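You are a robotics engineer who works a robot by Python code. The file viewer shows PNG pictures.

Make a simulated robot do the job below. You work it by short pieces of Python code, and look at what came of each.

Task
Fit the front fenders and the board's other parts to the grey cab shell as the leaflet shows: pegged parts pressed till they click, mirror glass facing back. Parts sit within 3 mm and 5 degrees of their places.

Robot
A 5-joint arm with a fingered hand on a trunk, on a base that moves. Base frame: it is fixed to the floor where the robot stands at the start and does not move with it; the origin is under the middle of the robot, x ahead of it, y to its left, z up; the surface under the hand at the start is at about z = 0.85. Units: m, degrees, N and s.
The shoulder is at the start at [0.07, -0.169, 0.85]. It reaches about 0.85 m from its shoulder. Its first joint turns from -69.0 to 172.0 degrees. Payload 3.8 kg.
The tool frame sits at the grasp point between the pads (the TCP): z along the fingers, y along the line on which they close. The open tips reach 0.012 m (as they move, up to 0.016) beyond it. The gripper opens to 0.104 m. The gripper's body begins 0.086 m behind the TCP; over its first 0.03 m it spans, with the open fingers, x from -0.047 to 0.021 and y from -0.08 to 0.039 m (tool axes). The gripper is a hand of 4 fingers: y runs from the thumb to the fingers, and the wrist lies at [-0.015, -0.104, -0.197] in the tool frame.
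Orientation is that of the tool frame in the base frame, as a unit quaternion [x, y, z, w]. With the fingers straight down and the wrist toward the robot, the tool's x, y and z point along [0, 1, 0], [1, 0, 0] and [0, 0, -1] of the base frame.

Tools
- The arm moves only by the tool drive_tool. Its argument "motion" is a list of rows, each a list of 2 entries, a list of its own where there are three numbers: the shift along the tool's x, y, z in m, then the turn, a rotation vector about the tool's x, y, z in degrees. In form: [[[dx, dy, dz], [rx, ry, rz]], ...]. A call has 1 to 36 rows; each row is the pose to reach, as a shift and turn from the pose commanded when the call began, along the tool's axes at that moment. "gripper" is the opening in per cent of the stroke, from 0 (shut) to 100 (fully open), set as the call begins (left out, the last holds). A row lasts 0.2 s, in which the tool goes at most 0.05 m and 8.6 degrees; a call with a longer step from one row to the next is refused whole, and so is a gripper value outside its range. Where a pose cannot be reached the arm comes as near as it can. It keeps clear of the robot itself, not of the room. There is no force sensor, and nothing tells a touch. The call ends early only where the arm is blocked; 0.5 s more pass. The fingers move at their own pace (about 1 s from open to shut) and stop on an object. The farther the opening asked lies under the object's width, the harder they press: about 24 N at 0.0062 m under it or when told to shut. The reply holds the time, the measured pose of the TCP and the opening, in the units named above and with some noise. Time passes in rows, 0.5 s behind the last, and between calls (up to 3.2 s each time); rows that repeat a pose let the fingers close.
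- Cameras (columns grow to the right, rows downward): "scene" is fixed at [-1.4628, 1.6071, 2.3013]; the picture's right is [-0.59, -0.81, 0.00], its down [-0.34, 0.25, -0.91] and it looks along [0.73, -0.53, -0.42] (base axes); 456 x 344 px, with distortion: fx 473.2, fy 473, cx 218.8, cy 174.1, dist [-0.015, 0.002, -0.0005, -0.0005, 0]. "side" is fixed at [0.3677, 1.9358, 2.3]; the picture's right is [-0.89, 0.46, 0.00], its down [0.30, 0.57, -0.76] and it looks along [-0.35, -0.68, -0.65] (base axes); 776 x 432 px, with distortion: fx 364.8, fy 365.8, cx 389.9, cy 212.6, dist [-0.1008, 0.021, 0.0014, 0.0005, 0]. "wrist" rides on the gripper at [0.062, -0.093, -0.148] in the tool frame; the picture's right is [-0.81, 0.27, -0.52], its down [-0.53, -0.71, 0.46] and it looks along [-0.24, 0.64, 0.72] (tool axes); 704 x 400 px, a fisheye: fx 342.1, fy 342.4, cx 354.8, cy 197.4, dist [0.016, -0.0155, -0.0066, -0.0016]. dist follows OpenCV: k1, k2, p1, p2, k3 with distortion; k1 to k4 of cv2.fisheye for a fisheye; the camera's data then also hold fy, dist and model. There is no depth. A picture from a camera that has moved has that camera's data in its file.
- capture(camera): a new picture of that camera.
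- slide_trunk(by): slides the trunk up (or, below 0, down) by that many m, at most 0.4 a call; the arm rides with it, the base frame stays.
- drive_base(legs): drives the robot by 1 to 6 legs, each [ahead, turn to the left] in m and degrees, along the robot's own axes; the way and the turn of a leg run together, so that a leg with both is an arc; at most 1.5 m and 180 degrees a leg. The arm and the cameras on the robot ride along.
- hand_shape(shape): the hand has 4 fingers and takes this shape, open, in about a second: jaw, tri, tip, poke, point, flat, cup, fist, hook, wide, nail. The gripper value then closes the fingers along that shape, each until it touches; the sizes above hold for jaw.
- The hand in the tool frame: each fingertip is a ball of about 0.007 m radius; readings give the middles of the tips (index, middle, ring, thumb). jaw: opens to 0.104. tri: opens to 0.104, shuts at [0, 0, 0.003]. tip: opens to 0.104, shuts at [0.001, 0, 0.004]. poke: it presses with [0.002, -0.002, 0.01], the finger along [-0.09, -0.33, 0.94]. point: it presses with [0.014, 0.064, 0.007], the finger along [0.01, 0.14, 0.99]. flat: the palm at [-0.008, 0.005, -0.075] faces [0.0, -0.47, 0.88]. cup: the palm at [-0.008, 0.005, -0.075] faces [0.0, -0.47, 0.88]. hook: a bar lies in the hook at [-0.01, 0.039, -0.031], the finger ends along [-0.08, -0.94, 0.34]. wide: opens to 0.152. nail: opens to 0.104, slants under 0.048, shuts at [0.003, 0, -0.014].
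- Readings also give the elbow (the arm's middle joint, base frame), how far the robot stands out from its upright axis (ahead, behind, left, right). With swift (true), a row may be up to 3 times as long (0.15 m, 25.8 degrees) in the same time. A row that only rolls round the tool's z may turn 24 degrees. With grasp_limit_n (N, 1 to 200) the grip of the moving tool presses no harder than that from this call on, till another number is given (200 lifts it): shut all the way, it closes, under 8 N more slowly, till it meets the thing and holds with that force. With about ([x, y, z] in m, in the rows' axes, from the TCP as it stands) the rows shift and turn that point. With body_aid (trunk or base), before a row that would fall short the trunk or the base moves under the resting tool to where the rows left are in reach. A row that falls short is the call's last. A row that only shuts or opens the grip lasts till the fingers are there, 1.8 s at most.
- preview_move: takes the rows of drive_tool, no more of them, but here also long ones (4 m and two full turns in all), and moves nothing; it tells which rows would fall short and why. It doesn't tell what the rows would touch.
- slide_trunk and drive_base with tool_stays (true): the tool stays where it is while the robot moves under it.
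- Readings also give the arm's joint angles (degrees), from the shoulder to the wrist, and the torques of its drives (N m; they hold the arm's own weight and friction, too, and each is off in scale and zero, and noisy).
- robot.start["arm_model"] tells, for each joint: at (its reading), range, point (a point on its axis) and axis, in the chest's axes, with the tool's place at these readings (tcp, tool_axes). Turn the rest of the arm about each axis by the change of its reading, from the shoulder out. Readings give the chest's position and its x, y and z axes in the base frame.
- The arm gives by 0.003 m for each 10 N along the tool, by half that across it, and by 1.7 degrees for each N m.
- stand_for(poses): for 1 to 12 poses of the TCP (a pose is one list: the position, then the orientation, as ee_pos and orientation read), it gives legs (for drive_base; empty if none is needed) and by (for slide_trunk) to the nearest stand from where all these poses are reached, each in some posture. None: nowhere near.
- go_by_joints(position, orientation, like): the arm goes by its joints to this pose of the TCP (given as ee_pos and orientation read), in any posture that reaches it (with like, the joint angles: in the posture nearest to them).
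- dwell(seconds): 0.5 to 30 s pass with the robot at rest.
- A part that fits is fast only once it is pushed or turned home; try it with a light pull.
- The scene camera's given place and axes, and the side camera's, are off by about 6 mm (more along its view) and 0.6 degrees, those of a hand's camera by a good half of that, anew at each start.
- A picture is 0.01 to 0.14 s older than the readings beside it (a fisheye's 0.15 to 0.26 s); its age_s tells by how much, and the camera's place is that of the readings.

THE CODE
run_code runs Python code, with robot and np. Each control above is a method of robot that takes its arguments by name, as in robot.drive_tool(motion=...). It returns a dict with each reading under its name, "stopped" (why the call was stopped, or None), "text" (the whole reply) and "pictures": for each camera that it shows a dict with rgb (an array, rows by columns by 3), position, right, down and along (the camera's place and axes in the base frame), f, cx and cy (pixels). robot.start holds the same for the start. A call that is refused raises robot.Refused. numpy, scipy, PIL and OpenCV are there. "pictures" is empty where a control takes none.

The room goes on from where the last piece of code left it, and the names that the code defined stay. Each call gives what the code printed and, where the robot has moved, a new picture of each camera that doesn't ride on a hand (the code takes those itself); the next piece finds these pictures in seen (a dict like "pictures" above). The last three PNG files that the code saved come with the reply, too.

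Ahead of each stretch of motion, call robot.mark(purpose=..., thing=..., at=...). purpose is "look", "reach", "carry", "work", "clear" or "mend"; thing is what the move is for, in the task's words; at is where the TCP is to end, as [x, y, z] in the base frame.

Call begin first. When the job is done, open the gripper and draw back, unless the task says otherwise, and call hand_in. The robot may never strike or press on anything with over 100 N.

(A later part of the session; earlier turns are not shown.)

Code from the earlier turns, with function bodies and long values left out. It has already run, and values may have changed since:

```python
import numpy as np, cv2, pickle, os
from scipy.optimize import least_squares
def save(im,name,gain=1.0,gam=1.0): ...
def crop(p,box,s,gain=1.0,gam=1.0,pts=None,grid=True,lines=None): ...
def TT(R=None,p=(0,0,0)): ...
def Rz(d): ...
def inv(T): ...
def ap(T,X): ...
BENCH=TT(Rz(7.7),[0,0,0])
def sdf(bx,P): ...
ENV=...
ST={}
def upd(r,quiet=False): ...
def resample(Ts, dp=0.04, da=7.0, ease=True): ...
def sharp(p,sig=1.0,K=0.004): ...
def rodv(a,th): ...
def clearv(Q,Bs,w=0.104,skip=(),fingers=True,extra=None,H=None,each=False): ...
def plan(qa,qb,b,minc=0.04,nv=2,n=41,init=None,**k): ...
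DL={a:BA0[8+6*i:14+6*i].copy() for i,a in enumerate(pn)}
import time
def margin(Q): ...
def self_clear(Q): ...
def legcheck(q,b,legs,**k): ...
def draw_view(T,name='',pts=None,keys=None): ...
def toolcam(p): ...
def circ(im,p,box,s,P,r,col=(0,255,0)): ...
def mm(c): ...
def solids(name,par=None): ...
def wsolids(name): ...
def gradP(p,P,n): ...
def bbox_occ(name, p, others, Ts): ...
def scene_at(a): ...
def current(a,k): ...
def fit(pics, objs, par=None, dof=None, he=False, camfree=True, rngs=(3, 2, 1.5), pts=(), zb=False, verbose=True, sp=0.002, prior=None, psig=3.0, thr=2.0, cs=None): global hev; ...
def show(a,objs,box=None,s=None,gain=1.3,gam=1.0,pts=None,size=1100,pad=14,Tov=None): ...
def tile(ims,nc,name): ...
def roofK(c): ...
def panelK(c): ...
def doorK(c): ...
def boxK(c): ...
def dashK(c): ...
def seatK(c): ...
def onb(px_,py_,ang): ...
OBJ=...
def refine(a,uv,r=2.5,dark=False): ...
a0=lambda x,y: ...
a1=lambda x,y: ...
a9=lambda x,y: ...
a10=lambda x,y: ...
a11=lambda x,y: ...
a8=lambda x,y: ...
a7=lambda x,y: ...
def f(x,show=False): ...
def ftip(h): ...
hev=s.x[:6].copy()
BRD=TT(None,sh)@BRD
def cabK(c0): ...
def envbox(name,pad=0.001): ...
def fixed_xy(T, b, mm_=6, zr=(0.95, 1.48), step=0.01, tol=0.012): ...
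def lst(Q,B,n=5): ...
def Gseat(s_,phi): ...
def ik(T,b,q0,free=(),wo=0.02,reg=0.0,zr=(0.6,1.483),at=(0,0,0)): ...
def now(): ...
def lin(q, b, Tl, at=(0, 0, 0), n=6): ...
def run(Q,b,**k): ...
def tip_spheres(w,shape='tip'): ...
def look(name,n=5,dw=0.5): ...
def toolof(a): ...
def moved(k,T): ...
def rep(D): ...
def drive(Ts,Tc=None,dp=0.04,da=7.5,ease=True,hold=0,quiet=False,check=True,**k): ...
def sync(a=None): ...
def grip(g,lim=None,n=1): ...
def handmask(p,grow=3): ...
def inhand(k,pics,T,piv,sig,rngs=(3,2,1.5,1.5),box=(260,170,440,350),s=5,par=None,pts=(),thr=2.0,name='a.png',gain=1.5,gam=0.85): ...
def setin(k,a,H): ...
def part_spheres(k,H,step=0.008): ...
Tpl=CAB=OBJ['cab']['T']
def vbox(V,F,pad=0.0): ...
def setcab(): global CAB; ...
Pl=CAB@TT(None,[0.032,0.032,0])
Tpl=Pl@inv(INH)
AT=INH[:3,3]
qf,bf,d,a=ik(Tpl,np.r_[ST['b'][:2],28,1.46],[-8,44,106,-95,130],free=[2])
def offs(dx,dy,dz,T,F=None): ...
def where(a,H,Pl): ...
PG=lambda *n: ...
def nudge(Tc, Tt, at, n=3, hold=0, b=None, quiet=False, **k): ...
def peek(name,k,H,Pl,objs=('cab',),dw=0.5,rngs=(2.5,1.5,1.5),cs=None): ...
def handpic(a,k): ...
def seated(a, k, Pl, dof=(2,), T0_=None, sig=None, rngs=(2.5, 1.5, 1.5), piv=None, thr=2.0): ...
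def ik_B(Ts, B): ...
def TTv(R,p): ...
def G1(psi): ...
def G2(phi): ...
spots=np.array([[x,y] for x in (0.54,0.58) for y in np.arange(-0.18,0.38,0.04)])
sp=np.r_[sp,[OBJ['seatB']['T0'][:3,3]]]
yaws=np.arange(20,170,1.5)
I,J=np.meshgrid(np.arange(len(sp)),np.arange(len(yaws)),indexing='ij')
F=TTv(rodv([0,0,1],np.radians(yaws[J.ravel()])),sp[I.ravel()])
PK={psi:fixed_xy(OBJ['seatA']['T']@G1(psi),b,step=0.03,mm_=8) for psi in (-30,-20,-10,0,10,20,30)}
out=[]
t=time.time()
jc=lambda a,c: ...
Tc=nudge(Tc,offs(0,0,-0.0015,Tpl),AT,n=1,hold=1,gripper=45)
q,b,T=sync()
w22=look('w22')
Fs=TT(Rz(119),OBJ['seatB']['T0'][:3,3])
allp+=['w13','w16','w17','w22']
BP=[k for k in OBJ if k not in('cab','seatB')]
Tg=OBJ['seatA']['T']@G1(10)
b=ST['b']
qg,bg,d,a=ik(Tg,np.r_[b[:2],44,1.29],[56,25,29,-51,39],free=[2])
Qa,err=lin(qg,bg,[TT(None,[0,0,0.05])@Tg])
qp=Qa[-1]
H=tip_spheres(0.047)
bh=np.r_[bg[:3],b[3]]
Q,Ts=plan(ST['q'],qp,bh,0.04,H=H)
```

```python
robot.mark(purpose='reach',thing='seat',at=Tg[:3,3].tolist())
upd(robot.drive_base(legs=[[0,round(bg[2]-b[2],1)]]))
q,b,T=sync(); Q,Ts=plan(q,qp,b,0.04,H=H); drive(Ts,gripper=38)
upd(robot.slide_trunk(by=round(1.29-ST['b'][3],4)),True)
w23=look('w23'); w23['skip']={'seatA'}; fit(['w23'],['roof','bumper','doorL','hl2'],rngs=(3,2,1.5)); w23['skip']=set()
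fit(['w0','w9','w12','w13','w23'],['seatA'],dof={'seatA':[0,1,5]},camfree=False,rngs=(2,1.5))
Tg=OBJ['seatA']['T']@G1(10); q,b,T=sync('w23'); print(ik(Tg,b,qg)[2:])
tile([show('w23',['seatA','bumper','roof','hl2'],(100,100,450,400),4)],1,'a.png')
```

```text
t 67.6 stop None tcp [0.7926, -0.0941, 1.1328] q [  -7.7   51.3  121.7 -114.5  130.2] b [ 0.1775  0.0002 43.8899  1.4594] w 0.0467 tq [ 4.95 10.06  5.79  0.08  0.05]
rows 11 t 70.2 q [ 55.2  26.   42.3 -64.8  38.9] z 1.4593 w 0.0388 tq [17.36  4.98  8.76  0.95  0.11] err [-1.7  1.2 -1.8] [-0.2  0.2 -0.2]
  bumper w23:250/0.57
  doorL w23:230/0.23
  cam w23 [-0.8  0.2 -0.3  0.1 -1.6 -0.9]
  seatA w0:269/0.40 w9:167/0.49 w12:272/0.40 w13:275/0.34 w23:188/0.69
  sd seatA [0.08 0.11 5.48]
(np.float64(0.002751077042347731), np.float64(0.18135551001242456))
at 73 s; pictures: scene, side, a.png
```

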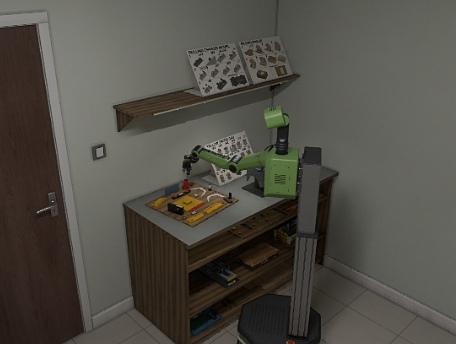

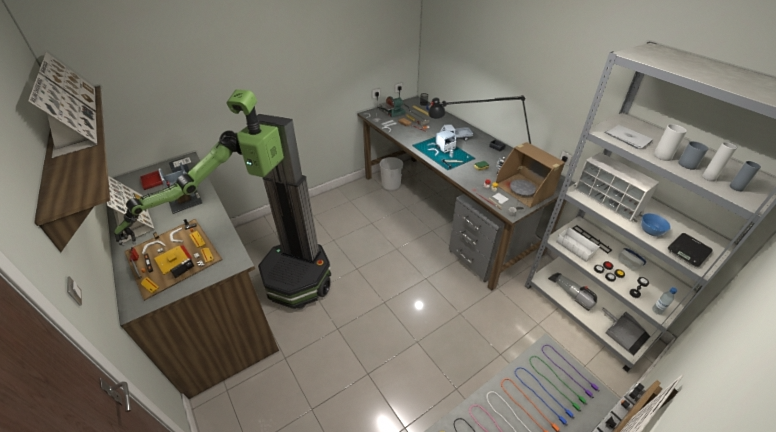

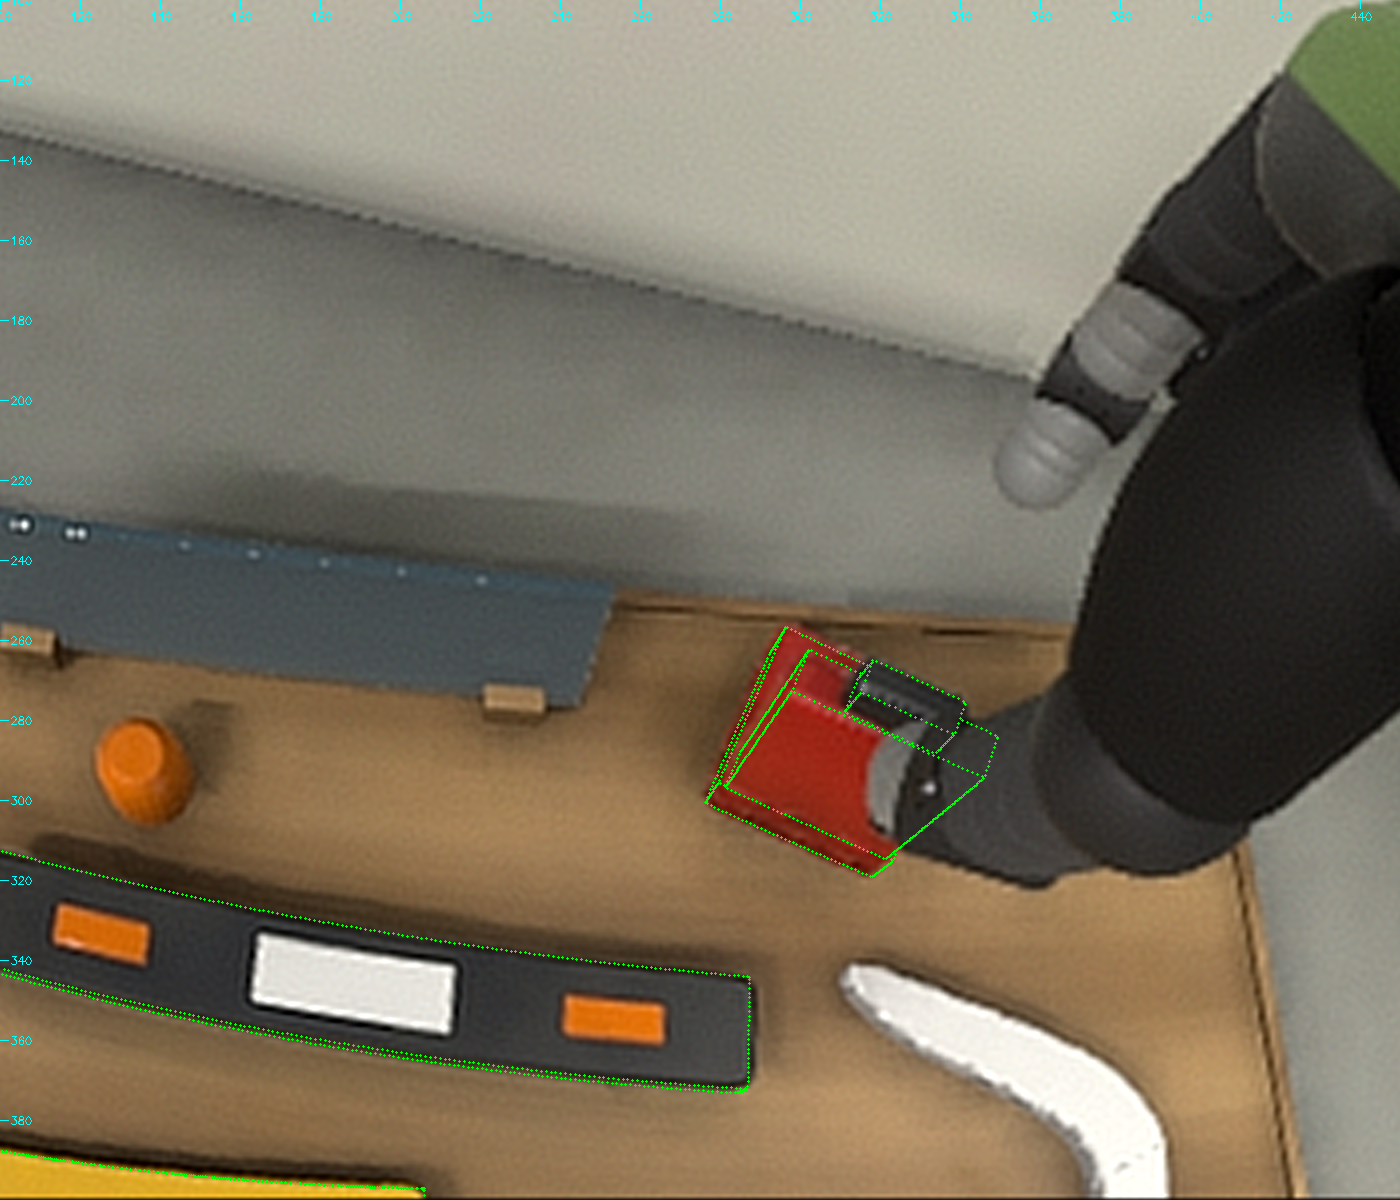

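```python
print(w23['tips'])
Tg=OBJ['seatA']['T']@G1(10)@TT(None,[0,0.0008,0])
Q,err=lin(q,b,[Tg]); run(Q,b,dp=0.02); Tgr=now(); print(rep(inv(Tg)@Tgr))
grip(0,15); w24=look('w24',dw=0)
robot.mark(purpose='carry',thing='seat',at=(Fs@G1(10))[:3,3].tolist())
q,b,T=sync(); Q,err=lin(q,b,[TT(None,[-0.01,0,0.075])@T]); print(err); run(Q,b,dp=0.03); w25=look('w25')
H0=inv(Tg)@OBJ['seatA']['T']; mid=w25['tips'][[0,3]].mean(0); pv=np.array([0.015,0,0.06]); H0[1,3]+=mid[1]-ap(H0,pv)[1]
del ENV['seatA']; setin('seatA','w25',H0); w24['scene']['seatA']=(OBJ['seatA']['ver'],OBJ['seatA']['T'])
INH=inhand('seatA',['w24','w25'],H0,pv,[.0007,.001,.001,.04,.04,.04]); print(w25['tips'])
```

```text
[[ 0.0007  0.0267  0.0038]
 [-0.0093 -0.0041 -0.0463]
 [-0.0246 -0.0067 -0.0545]
 [ 0.0001 -0.0272  0.0031]]
rows 4 t 74.5 q [ 55.   25.3  32.5 -54.3  39.4] z 1.29 w 0.0388 tq [18.39  5.02  8.09  0.96 -0.03] err [-1.2 -1.3 -1.9] [-0.1 -0.1 -0.1]
(array([-1.57, -0.91,  1.02]), array([-0.15, -0.13,  0.22]))
grip t 76.6 w 0.0059 tips [0.0012, 0.0103, 0.004] [0.0009, -0.0092, 0.0028] None
[(np.float64(0.02), np.float64(1.57))]
rows 4 t 77.8 q [ 53.3  26.6  50.9 -71.7  39.5] z 1.29 w 0.0058 tq [17.08  6.14  7.8   0.76  0.06] err [-1.5  1.4 -0.6] [ 0.1  0.2 -0.1]
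  seatA h_w24:335/0.67 h_w25:325/0.73
  sd seatA [0.38 0.12 0.57 2.41 3.45 3.75]
change at pinch [-0.11 -0.67  1.61] [-0.13 -1.81  1.69]
[[ 0.0012  0.0103  0.004 ]
 [-0.0084 -0.0018 -0.0588]
 [-0.0244 -0.004  -0.0657]
 [ 0.0009 -0.0092  0.0028]]
at 78 s; pictures: scene, side, a.png
```

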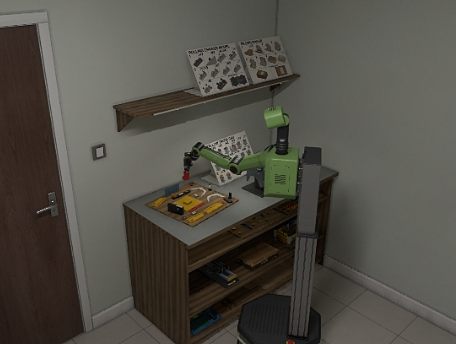

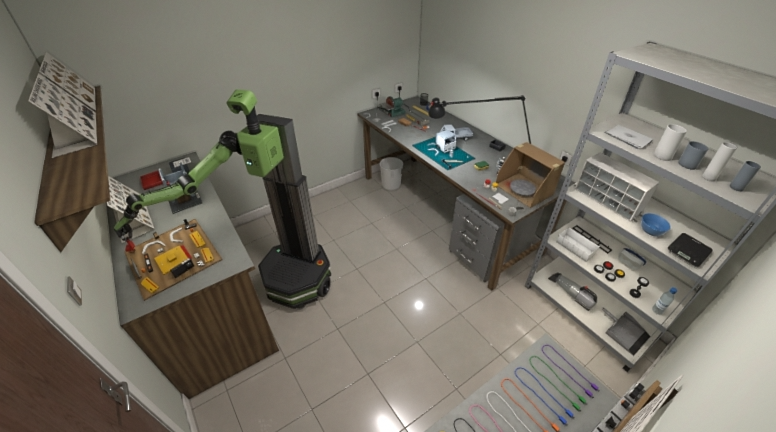

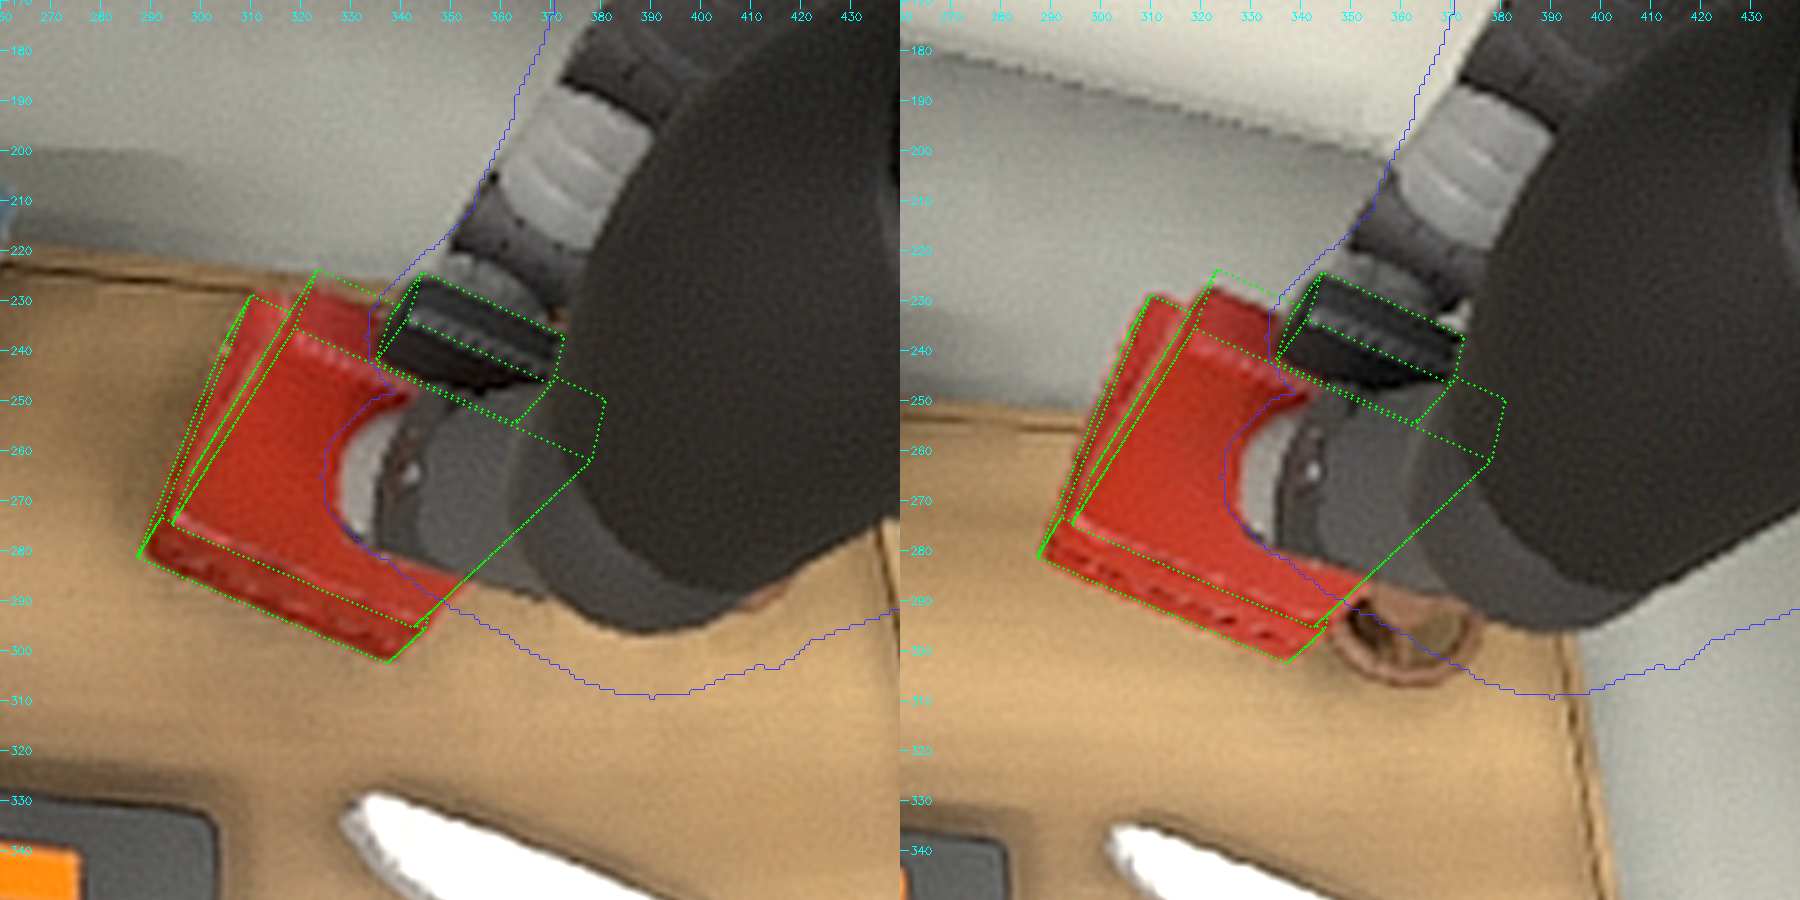

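```python
b=ST['b']; spot=OBJ['seatB']['T0'][:3,3]+BRD[:3,:3]@[0.006,0.002,0]; spot[2]=OBJ['roof']['T'][2,3]
def rs(x):
    F1=TT(Rz(x[1]),spot); bb=np.r_[b[:2],x[0],b[3]]; return [ik_B(F1@inv(INH),bb)[1][0],ik_B(F1@G2(27),bb)[1][0]]
s=least_squares(rs,[93,126],diff_step=1e-3); print(s.x,s.fun)
Fs=TT(Rz(s.x[1]),spot); bs=np.r_[b[:2],s.x[0],b[3]]; qs=ik_B(Fs@inv(INH),bs)[0][0]; qr=ik_B(Fs@G2(27),bs)[0][0]; print(qs,qr)
HS=np.r_[tip_spheres(0.008),part_spheres('seatA',INH)]
print(legcheck(ST['q'],b,[[0,bs[2]-b[2]]],H=HS))
Qd,err=lin(qs,bs,[TT(None,[0,0,0.03])@Fs@inv(INH)],at=INH[:3,3]); print(err,Qd[-1],clearv(Qd,bs,each=True,H=HS))
Q,Ts=plan(ST['q'],Qd[-1],bs,0.03,H=HS); print(clearv(Q,bs,each=True,H=HS),len(resample(Ts)))
print(clearv([qr],bs,each=True,H=tip_spheres(0.052)))
```

```text
[ 94.2079 127.1845] [0. 0.]
[ 35.3012  51.0236  40.7703 -96.0696 113.8773] [-47.5745  87.4378  57.1456  14.9253 146.6596]
({'wind': 0.0146}, 0.039, array([ 0.177 ,  0.0003, 94.2079,  1.29  ]))
[(np.float64(0.02), np.float64(0.72))] [  36.0451   52.5616   44.5774 -100.9427  112.1704] {'bench': 0.0065, 'board': -0.0036, 'parts': -0.0059, 'dashb': 0.0254}
{'bench': 0.0361, 'board': 0.0211, 'parts': 0.0185, 'dashb': 0.0276} 15
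{'bench': 0.0599, 'board': 0.0449, 'parts': 0.0423, 'dashb': 0.0111}
at 78 s; pictures: none, as the robot has not moved
```

```python
robot.mark(purpose='carry',thing='seat',at=(Fs@inv(INH))[:3,3].tolist())
upd(robot.drive_base(legs=[[0,round(bs[2]-b[2],1)]]))
q,b,T=sync(); bs=b.copy()
def rs2(x): return [ik_B(TT(Rz(x[0]),spot)@inv(INH),b)[1][0]]
Fs=TT(Rz(least_squares(rs2,[127],diff_step=1e-3).x[0]),spot); print(rep(Fs)[1],ik_B(Fs@G2(27),b))
Tpl=Fs@inv(INH); AT=INH[:3,3]; qs=ik(Tpl,b,qs)[0]
Qd,err=lin(qs,b,[TT(None,[0,0,0.012])@Tpl,TT(None,[0,0,0.035])@Tpl],at=AT)
Q,Ts=plan(q,Qd[-1],b,0.03,H=HS); run(np.r_[Q,Qd[::-1][1:7]],b)
w26=peek('w26','seatA',INH,Fs,objs=['dash','doorL','roof','bumper'])
tile([show('w26',['seatA','dash','doorL','roof','bumper'],(200,100,560,400),3.8)],1,'a.png')
```

```text
t 81.1 stop None tcp [0.5965, 0.728, 0.9941] q [ 53.4  26.5  50.8 -71.7  39.4] b [ 0.177   0.0007 94.1346  1.29  ] w 0.0058 tq [17.69  5.44  7.5   0.94  0.06]
[  0.     0.   127.73] (array([[-47.4419,  87.6205,  56.7611,  15.5355, 146.1879]]), array([-0.3475]))
rows 15 t 84.6 q [ 35.2  51.6  43.  -98.3 113. ] z 1.2902 w 0.0058 tq [10.51 13.25  6.37  0.21  0.08] err [ 0.6 -0.1 -1. ] [-0.1 -0.  -0.1]
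  dash w26:231/0.54
  doorL w26:457/0.19
  roof w26:101/0.69
  bumper w26:34/0.38
  cam w26 [ 1.7 -0.7 -0.8 -1.6 -2.3  0.7]
w26 part off [-1.48 -1.23 11.83] [ 0.05  0.22 -0.19] tips [[0.0012, 0.0103, 0.004], [0.0016, -0.0096, 0.0031]]
at 85 s; pictures: scene, side, a.png
```

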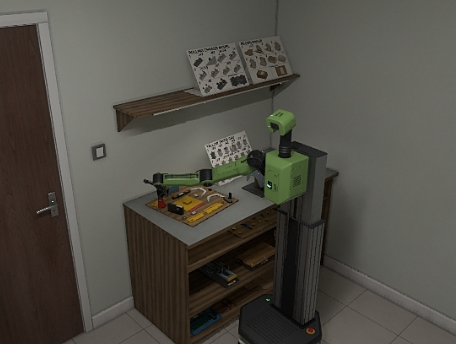

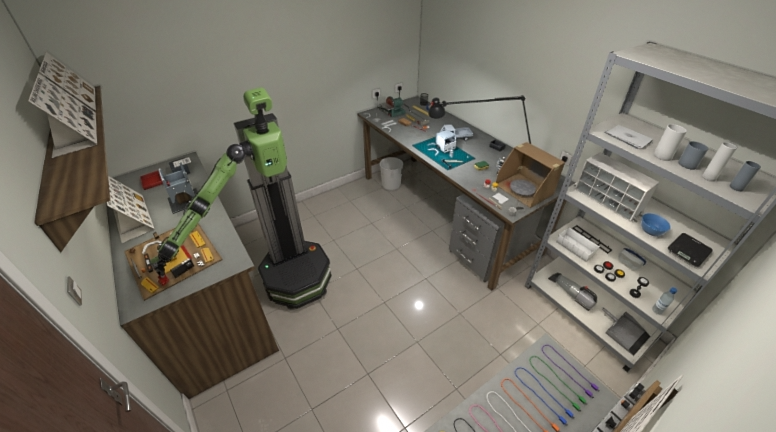

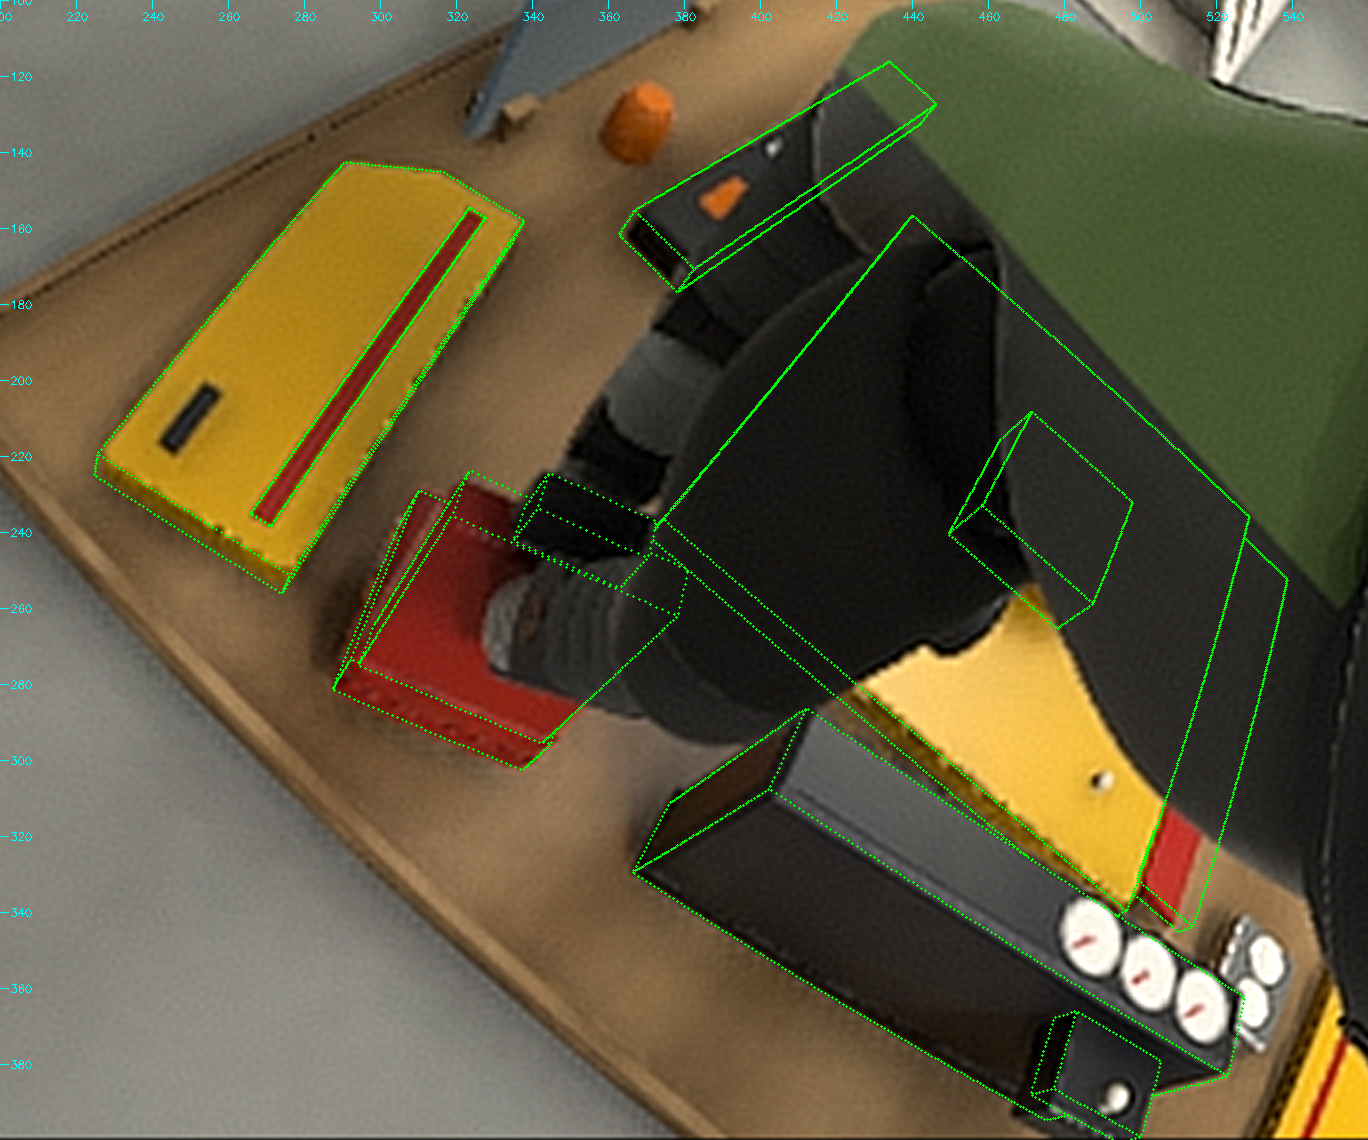

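```python
q,b,T=sync('w26'); ST['bb']=b
Tc=nudge(T,TT(None,[0,0,0.0005])@Tpl,AT,n=3)
robot.mark(purpose='reach',thing='seat',at=(Fs@G2(27))[:3,3].tolist())
grip(40); moved('seatA',Fs); OBJ['seatA']['onboard']=True; ENV['seatA']=envbox('seatA')
Tg=Fs@G2(27); qr=ik(Tg,b,qr)[0]; H=tip_spheres(0.056)
Qa,err=lin(qr,b,[Tg@TT(None,[0.008,0,-0.045])]); print(err)
q,b,T=sync(); Q1,err=lin(q,b,[TT(None,[0,0,0.04])@T],n=4); print(err)
Q,Ts=plan(Q1[-1],Qa[-1],b,0.035,H=H); print(clearv(Q,b,each=True,H=H))
run(Q1,b,dp=0.025,ease=False); run(Q,b,gripper=54)
w27=look('w27'); w27['skip']={'seatA'}; fit(['w27'],['dash','doorL','roof','bumper'],rngs=(3,2,1.5)); w27['skip']=set()
fit(['w27'],['seatA'],dof={'seatA':[0,1,5]},camfree=False,rngs=(4,2,1.5),sp=0.001); print(rep(inv(Fs)@OBJ['seatA']['T']))
tile([show('w27',['seatA','dash','doorL','roof','bumper'],(200,100,560,400),3.8)],1,'a.png')
```

```text
nudge [(np.float64(0.0), np.float64(0.04))] t 86.3 None w 0.0058 tq [10.55 12.79  6.73  0.12  0.02] z 1.2897 []
grip t 87.9 w 0.0407 tips [-0.0001, 0.0271, 0.0043] [-0.0002, -0.0301, 0.0031] None
[(np.float64(0.34), np.float64(8.57))]
[(np.float64(0.02), np.float64(0.99))]
{'dashb': 0.0489, 'seatA': 0.0174}
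rows 2 t 88.9 q [  35.7   53.    47.  -103.   111.3] z 1.2897 w 0.0406 tq [10.65 12.64  6.04  0.17  0.09] err [ 0.7  0.8 -2.6] [0.  0.1 0.5]
rows 18 t 92.9 q [-48.2  90.3  46.   35.3 148.8] z 1.2897 w 0.0545 tq [ 3.42 13.36 -1.36  0.19  0.07] err [-0.   0.2 -1.7] [ 0.2 -0.1  0.5]
  dash w27:82/0.30
  doorL w27:169/0.21
  roof w27:40/0.56
  bumper w27:46/0.17
  cam w27 [-1.3  0.7  0.6 -0.3 -1.3  1.1]
  seatA w27:247/0.49
  sd seatA [0.08 0.14 5.65]
(array([0.38, 2.05, 0.  ]), array([ 0.  ,  0.  , -0.23]))
at 93 s; pictures: scene, side, a.png
```

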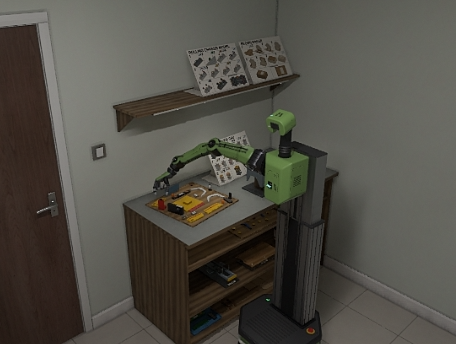

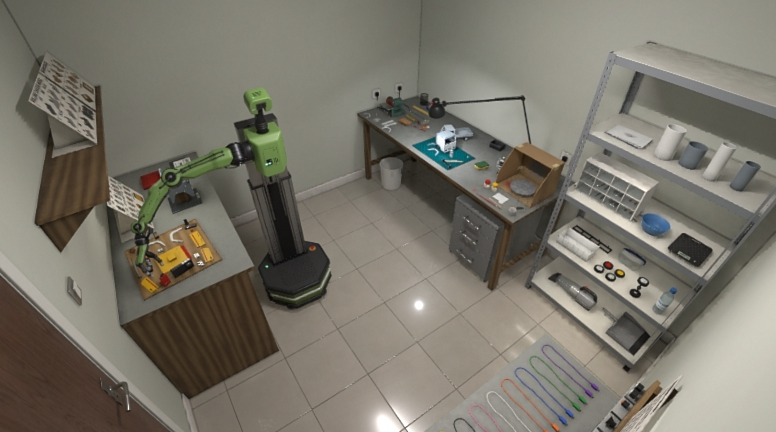

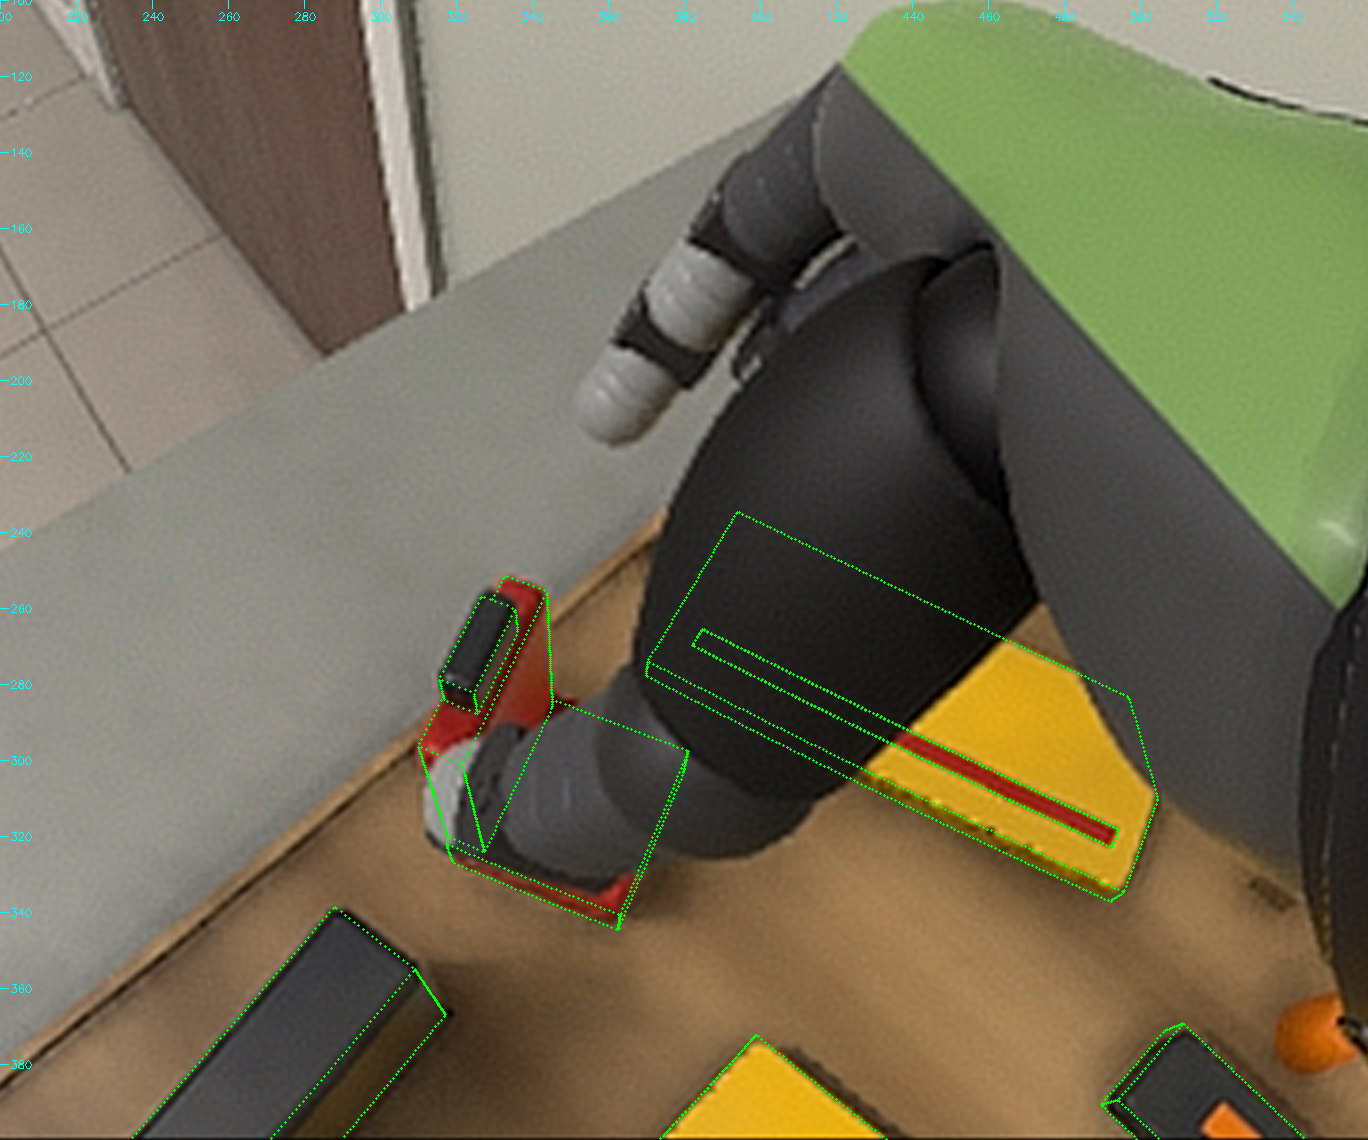

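```python
Tg=OBJ['seatA']['T']@G2(27); q,b,T=sync('w27'); Q,err=lin(q,b,[Tg]); print(err,clearv(Q,b,each=True,H=H))
run(Q,b,dp=0.02); w28=look('w28'); fit(['w28'],['dash','doorL','roof','seatA'],rngs=(2,1.5)); H0=inv(toolof('w28'))@OBJ['seatA']['T']; print(ap(inv(H0),w28['tips'][[0,3]])*1000)
grip(0,20)
robot.mark(purpose='carry',thing='seat',at=(CAB@TT(None,[0.032,-0.032,0])@G2(27))[:3,3].tolist())
q,b,T=sync(); Q,err=lin(q,b,[TT(None,[0,0,0.07])@T]); print(err); run(Q,b,dp=0.03); w29=look('w29')
mid=w29['tips'][[0,3]].mean(0); pv=np.array([0.015,0,0.06]); H0[1,3]+=mid[1]-ap(H0,pv)[1]
del ENV['seatA']; setin('seatA','w29',H0)
INH=inhand('seatA',['w29'],H0,pv,[.0005,.0005,.0003,.03,.03,.03]); print(w29['tips'],ap(inv(INH),w29['tips'][[0,3]])*1000)
Pl=CAB@TT(None,[0.032,-0.032,0]); Tpl=Pl@inv(INH); lst(*fixed_xy(Tpl,ST['b']),n=6)
```

```text
[(np.float64(0.07), np.float64(1.19))] {'board': 0.0453, 'parts': 0.0427, 'dashb': 0.0075, 'seatA': -0.0025}
rows 4 t 94.7 q [-47.9  88.   57.   16.6 147.1] z 1.2897 w 0.0545 tq [ 2.81 13.58 -1.12  0.11  0.09] err [-1.5  1.4  0.8] [ 0.  -0.  -0.1]
  dash w28:70/0.61
  doorL w28:75/0.32
  roof w28:42/0.40
  seatA w28:125/0.63
  cam w28 [-0.6  0.8  0.4 -1.2 -0.7  2.4]
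[[ 15.9126 -37.5233  59.4935]
 [ 15.0634  33.5386  62.0922]]
grip t 96.9 w 0.0307 tips [0.0002, 0.0221, 0.0047] [0.0, -0.0244, 0.0029] None
[(np.float64(0.45), np.float64(12.45))]
rows 4 t 98.6 q [-48.8  93.1  42.6  43.4 152.4] z 1.2897 w 0.0302 tq [ 4.94 12.59 -1.48  0.02  0.03] err [-1.4  1.8 -1.5] [ 0.1 -0.  -0. ]
  seatA h_w29:234/0.33
  sd seatA [0.07 0.2  0.28 3.72 2.24 4.28]
change at pinch [-0.22  0.34 -0.04] [-0.58 -0.46 -1.2 ]
[[-0.0009  0.0217  0.0039]
 [-0.0079 -0.0023 -0.0595]
 [-0.0252 -0.0052 -0.0647]
 [ 0.     -0.0244  0.0029]] [[ 15.882  -23.3628  59.1196]
 [ 14.7702  22.6737  61.6546]]
   q [ -4.  42.  96. -80. 119.] b [ 0.177  0.    22.023  1.48 ] m [35.]
   q [  0.  41. 100. -85. 115.] b [ 0.179  0.002 19.197  1.45 ] m [30.]
   q [  6.  40. 104. -92. 109.] b [ 0.175 -0.002 17.08   1.41 ] m [23.]
   q [ 10.  39. 106. -96. 105.] b [ 0.177  0.    15.095  1.38 ] m [19.]
   q [  15.   37.  110. -102.  100.] b [ 0.18   0.002 13.021  1.34 ] m [13.]
   q [  21.   37.  111. -108.   96.] b [ 0.176 -0.    12.322  1.3  ] m [7.]
at 99 s; pictures: scene, side, a.png
```

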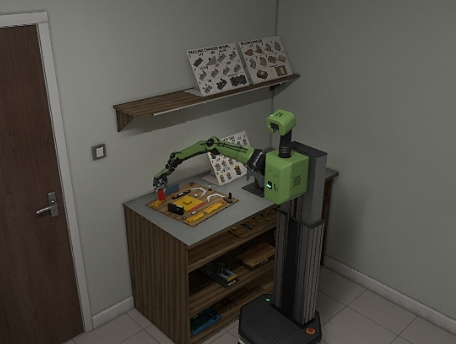

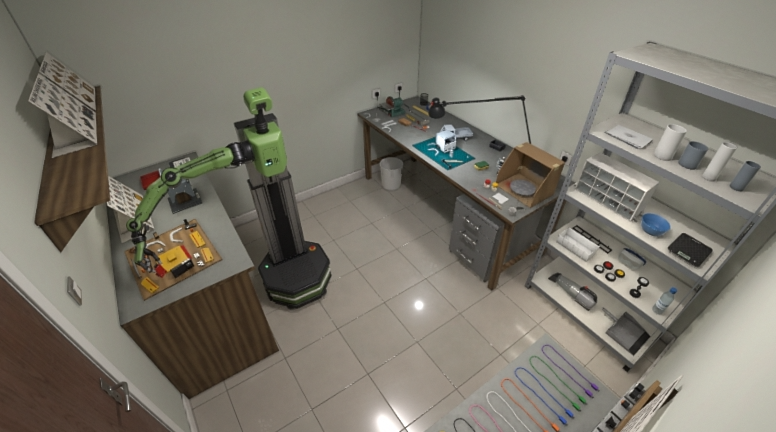

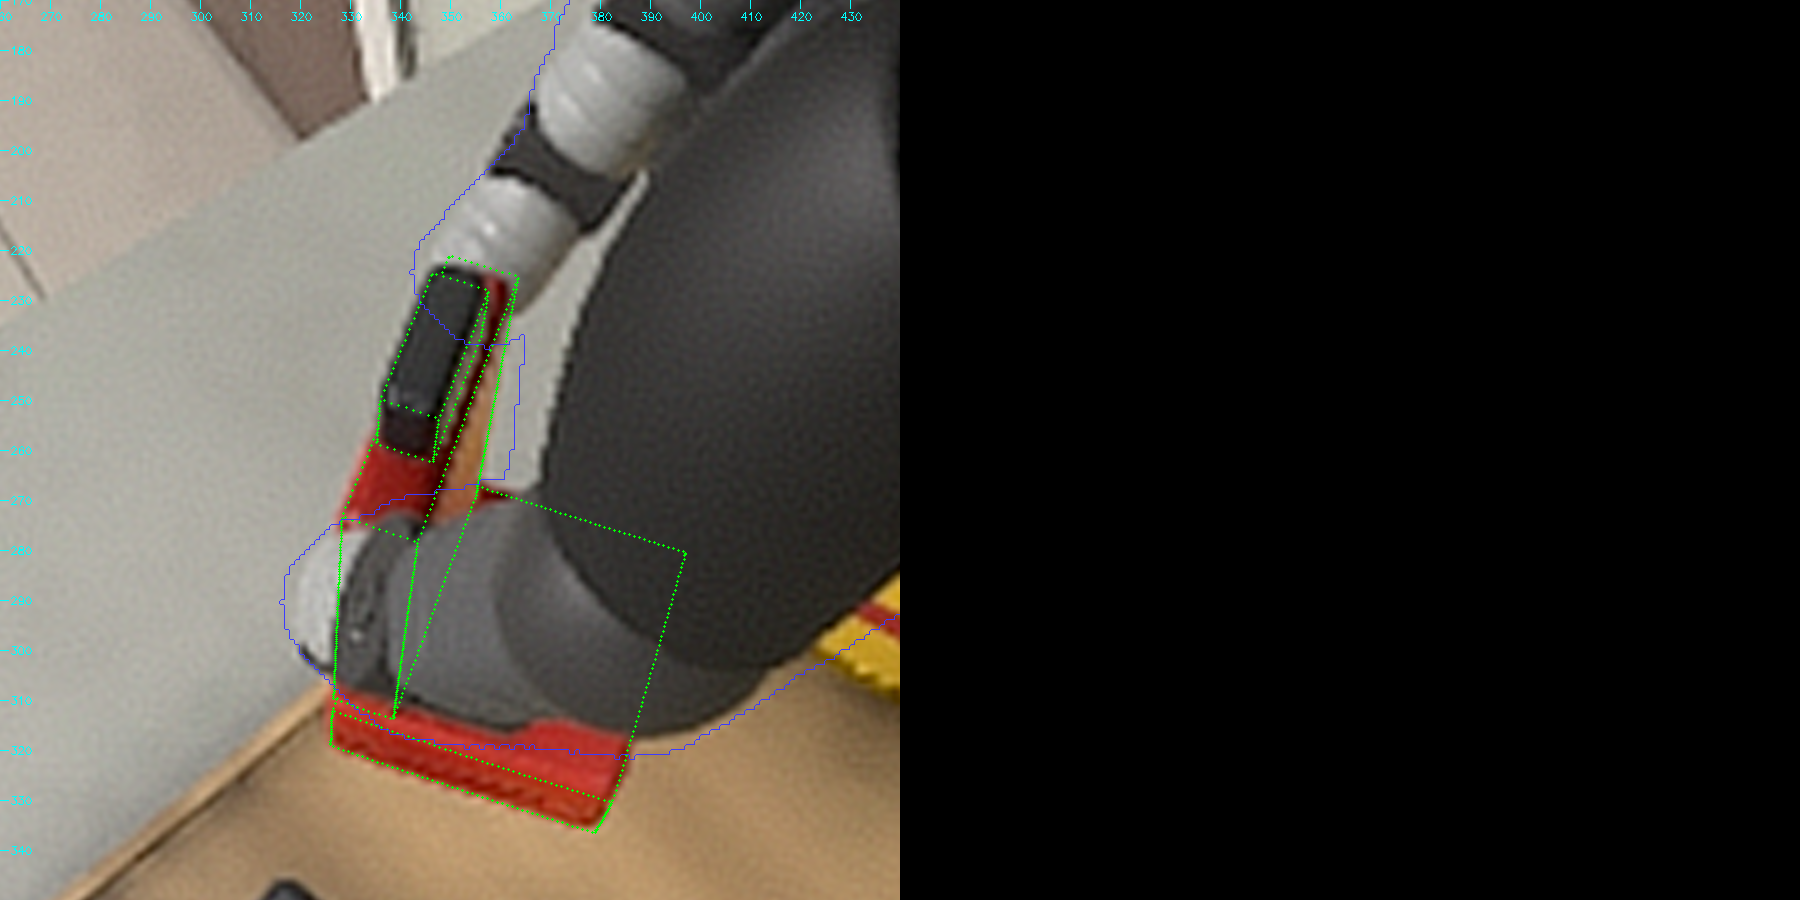

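```python
HS=np.r_[tip_spheres(0.033),part_spheres('seatA',INH)]; AT=INH[:3,3]
qf,bf,d,a=ik(Tpl,np.r_[ST['b'][:2],19,1.44],[0,41,100,-85,115],free=[2]); print(qf,bf,d,a,clearv([qf],bf,each=True,H=tip_spheres(0.047)))
WAY=[(0,0,0.010),(-0.008,0.002,0.03),(-0.02,0.004,0.075),(-0.028,0.004,0.14)]
Qd,err=lin(qf,bf,[offs(*w,Tpl) for w in WAY],at=AT); print(err,Qd[-1])
for i in range(0,len(Qd),6): print(clearv(Qd[i:i+1],bf,each=True,H=HS))
qa=Qd[-1].copy(); qa[3]=max(qa[3],-110); print(legcheck(qa,bf,[[0,ST['b'][2]-bf[2]]],H=HS))
bh=np.r_[ST['b'][:3],bf[3]]; Q,Ts=plan(ST['q'],qa,bh,0.04,H=HS); print(clearv(Q,bh,each=True,H=HS),self_clear(Q).min(),len(resample(Ts)))
print(clearv(np.tile(ST['q'],(10,1)),np.linspace(ST['b'],bh,10),each=True,H=HS))
```

```text
[  1.5813  40.7112 101.0664 -86.7947 113.2534] [ 0.1772  0.0005 18.7341  1.44  ] 2.482534153247273e-13 9.594498884544324e-15 {'seatB': 0.005, 'c_floor': 0.054, 'c_front': 0.0537, 'c_rear': 0.0065, 'c_rpL': 0.0532, 'c_fpL': 0.0481, 'c_sideR': -0.0, 'c_rpR': -0.0015, 'c_fpR': 0.0324, 'c_brkR': 0.0488}
[(np.float64(0.01), np.float64(0.57)), (np.float64(0.03), np.float64(1.89)), (np.float64(0.07), np.float64(4.79)), (np.float64(0.14), np.float64(8.19))] [   9.3146   47.2326  120.1326 -115.      108.0775]
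{'seatB': 0.0106, 'c_floor': -0.0, 'c_front': 0.0537, 'c_rear': 0.0068, 'c_post': 0.06, 'c_rpL': 0.0547, 'c_fpL': 0.0481, 'c_sideR': 0.0058, 'c_rpR': -0.0006, 'c_fpR': 0.0324, 'c_brkR': 0.0488}
{'seatB': 0.0132, 'c_floor': 0.0098, 'c_front': 0.0596, 'c_rear': 0.0069, 'c_rpL': 0.0544, 'c_fpL': 0.056, 'c_sideR': 0.0128, 'c_rpR': -0.0002, 'c_fpR': 0.0329, 'c_brkR': 0.0522}
{'seatB': 0.015, 'c_floor': 0.0294, 'c_rear': 0.0152, 'c_rpL': 0.0585, 'c_sideR': 0.0197, 'c_rpR': 0.0086, 'c_fpR': 0.0328, 'c_brkR': 0.0559}
{'seatB': 0.0212, 'c_front': 0.0564, 'c_rear': 0.0321, 'c_sideR': 0.0298, 'c_rpR': 0.0286, 'c_fpR': 0.0443, 'c_brkR': 0.057}
{'c_rear': 0.0473, 'c_rpR': 0.0447, 'c_fpR': 0.0503}
({'c_rear': 0.0314, 'c_rpL': 0.0285, 'c_rpR': 0.0398}, 0.039, array([ 0.1772,  0.0005, 94.106 ,  1.44  ]))
{} 0.1440885612686349 12
{'board': 0.0563, 'parts': 0.0537, 'dashb': 0.0248}
at 99 s; pictures: none, as the robot has not moved
```

```python
Hh=tip_spheres(0.033); P=ap(Tpl,Hh[:,:3]); d=sdf(ENV['c_rpR'],P)-Hh[:,3]; o=np.argsort(d)[:4]; print(Hh[o],d[o],ap(inv(CAB),P[o]))
print(ap(inv(CAB)@Tpl,w29['tips'][[0,3]]), rep(inv(G2(27))@inv(INH)))
c=toolcam(w29); box_=(290,110,500,340); im=crop(sharp(c),box_,5,1.5,0.8)
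for h in Hh[Hh[:,2]>-0.075]: circ(im,c,box_,5,h[:3]+[0,-0.001,0],h[3],(0,255,0) if h[0]>-0.005 else (255,0,255))
save(im,'a.png')
```

```text
[[ 0.002   0.0235  0.003   0.007 ]
 [ 0.002   0.0244 -0.0023  0.007 ]
 [ 0.002   0.0254 -0.0077  0.007 ]
 [ 0.002   0.0263 -0.013   0.0085]] [-0.0006  0.0013  0.0035  0.0044] [[ 0.0501 -0.0571  0.0612]
 [ 0.0477 -0.0583  0.0659]
 [ 0.0453 -0.0594  0.0706]
 [ 0.043  -0.0606  0.0754]]
[[ 0.0479 -0.0554  0.0591]
 [ 0.0468 -0.0093  0.0617]] (array([ 1.24, -0.18,  0.26]), array([ 2.19, -0.03, -0.92]))
at 99 s; pictures: a.png
```

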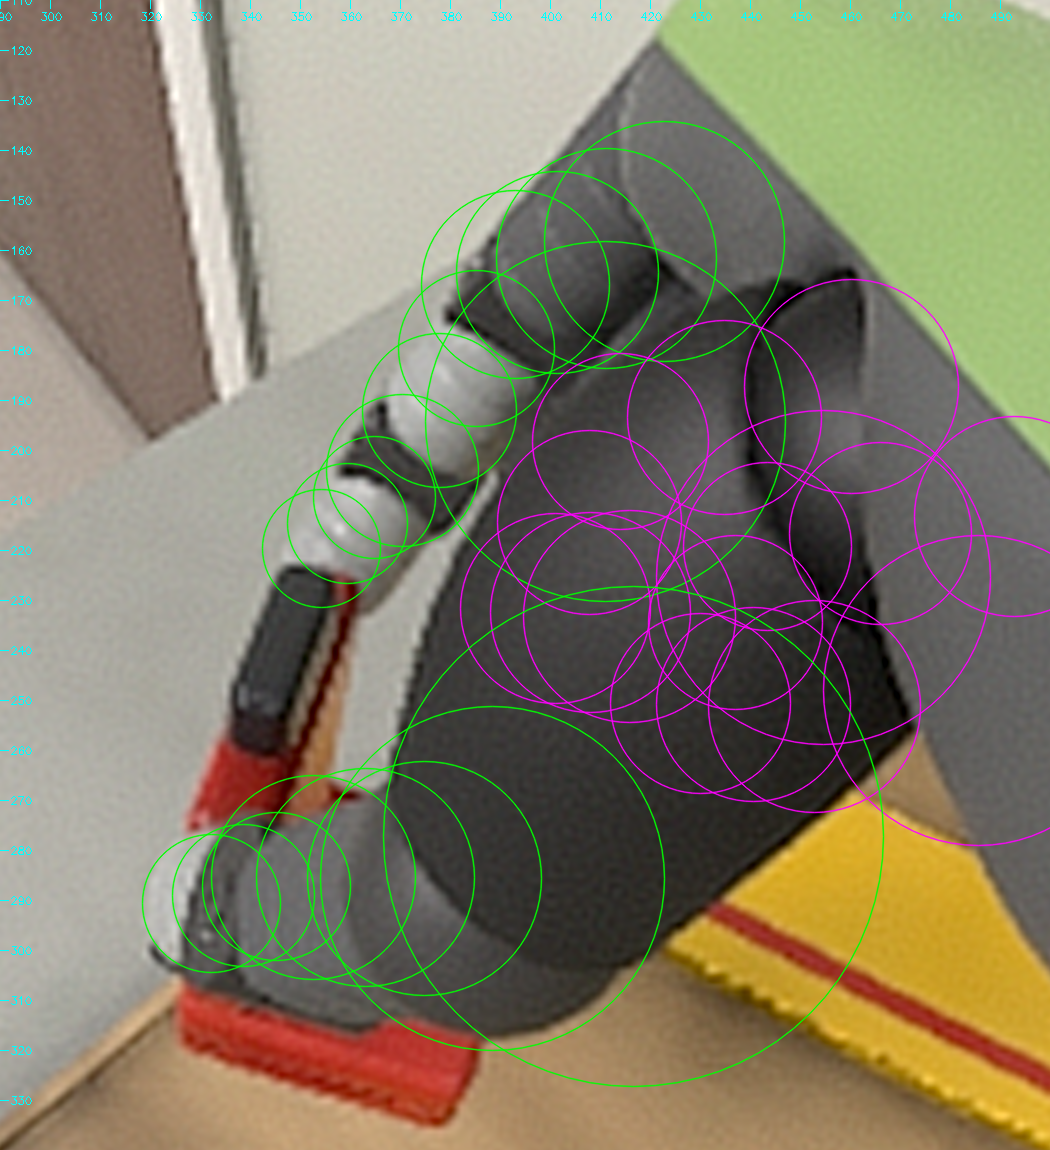

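```python
src=open('lib9.py').read().replace("'tip':[0.002],'nail':[0.002]","'tip':[0.0],'nail':[0.002]"); open('lib9.py','w').write(src); _s=sync; exec(src); sync=_s
upd(robot.slide_trunk(by=round(bf[3]-ST['b'][3],4)),True)
q,b,T=sync(); Q,Ts=plan(q,qa,b,0.04,H=HS); drive(Ts)
upd(robot.drive_base(legs=[[0,round(bf[2]-ST['b'][2],1)]]))
q,b,T=sync(); print(ik(Tpl,b,qf,at=AT)[2:])
Q,err=lin(q,b,[offs(*w,Tpl) for w in WAY[2::-1]],at=AT); print(err,clearv(Q,b,each=True,H=HS))
run(Q,b,dp=0.025); w30=peek('w30','seatA',INH,Pl,objs=['cab'])
H2=inhand('seatA',['w30'],INH,pv,[.0005,.0005,.0003,.03,.03,.03],name=None); print(where('w30',H2,Pl))
tile([show('w30',['cab','seatA','seatB'],(230,100,530,400),4.2,Tov={'seatA':toolof('w30')@INH},pts=PG('seatO','seatI','topR','topF'))],1,'a.png')
```

```text
rows 11 t 104.2 q [  10.3   46.6  119.9 -110.3  107.2] z 1.4401 w 0.0299 tq [8.37 9.73 5.36 0.56 0.  ] err [-0.9  1.2  0.3] [-0.2  0.4  0.1]
t 107.8 stop None tcp [0.7631, -0.3131, 1.1863] q [  10.2   46.7  120.  -110.3  107.3] b [ 0.1783 -0.     16.4633  1.4389] w 0.0298 tq [ 8.92 10.07  5.94  0.43 -0.02]
(np.float64(0.023513938283335426), np.float64(1.7785602461322327))
[(np.float64(0.04), np.float64(2.59)), (np.float64(0.0), np.float64(0.05)), (np.float64(0.02), np.float64(1.27))] {'seatB': 0.015, 'c_floor': 0.0096, 'c_front': 0.0562, 'c_rear': 0.0065, 'c_rpL': 0.0575, 'c_fpL': 0.06, 'c_sideR': 0.0112, 'c_rpR': -0.0012, 'c_fpR': 0.0311, 'c_brkR': 0.0519}
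rows 7 t 109.6 q [  4.5  38.4 101.9 -88.  109.1] z 1.4389 w 0.0298 tq [7.37 9.94 6.78 0.51 0.09] err [-2.1  1.5 -1.3] [0.1 0.  0.3]
  cab w30:358/0.19
  cam w30 [-0.2  1.5  0.4 -0.8 -0.8  0.2]
w30 part off [-0.21  1.25  8.48] [1.27 0.13 0.66] tips [[0.0001, 0.023, 0.0042], [-0.001, -0.025, 0.0025]]
  seatA h_w30:249/0.35
  sd seatA [0.06 0.19 0.28 3.63 2.24 4.28]
change at pinch [-0.22 -0.21  0.01] [-0.18 -0.37  0.59]
(array([-0.02,  0.7 ,  8.38]), array([ 1.09, -0.25,  1.25]))
at 110 s; pictures: scene, side, a.png
```

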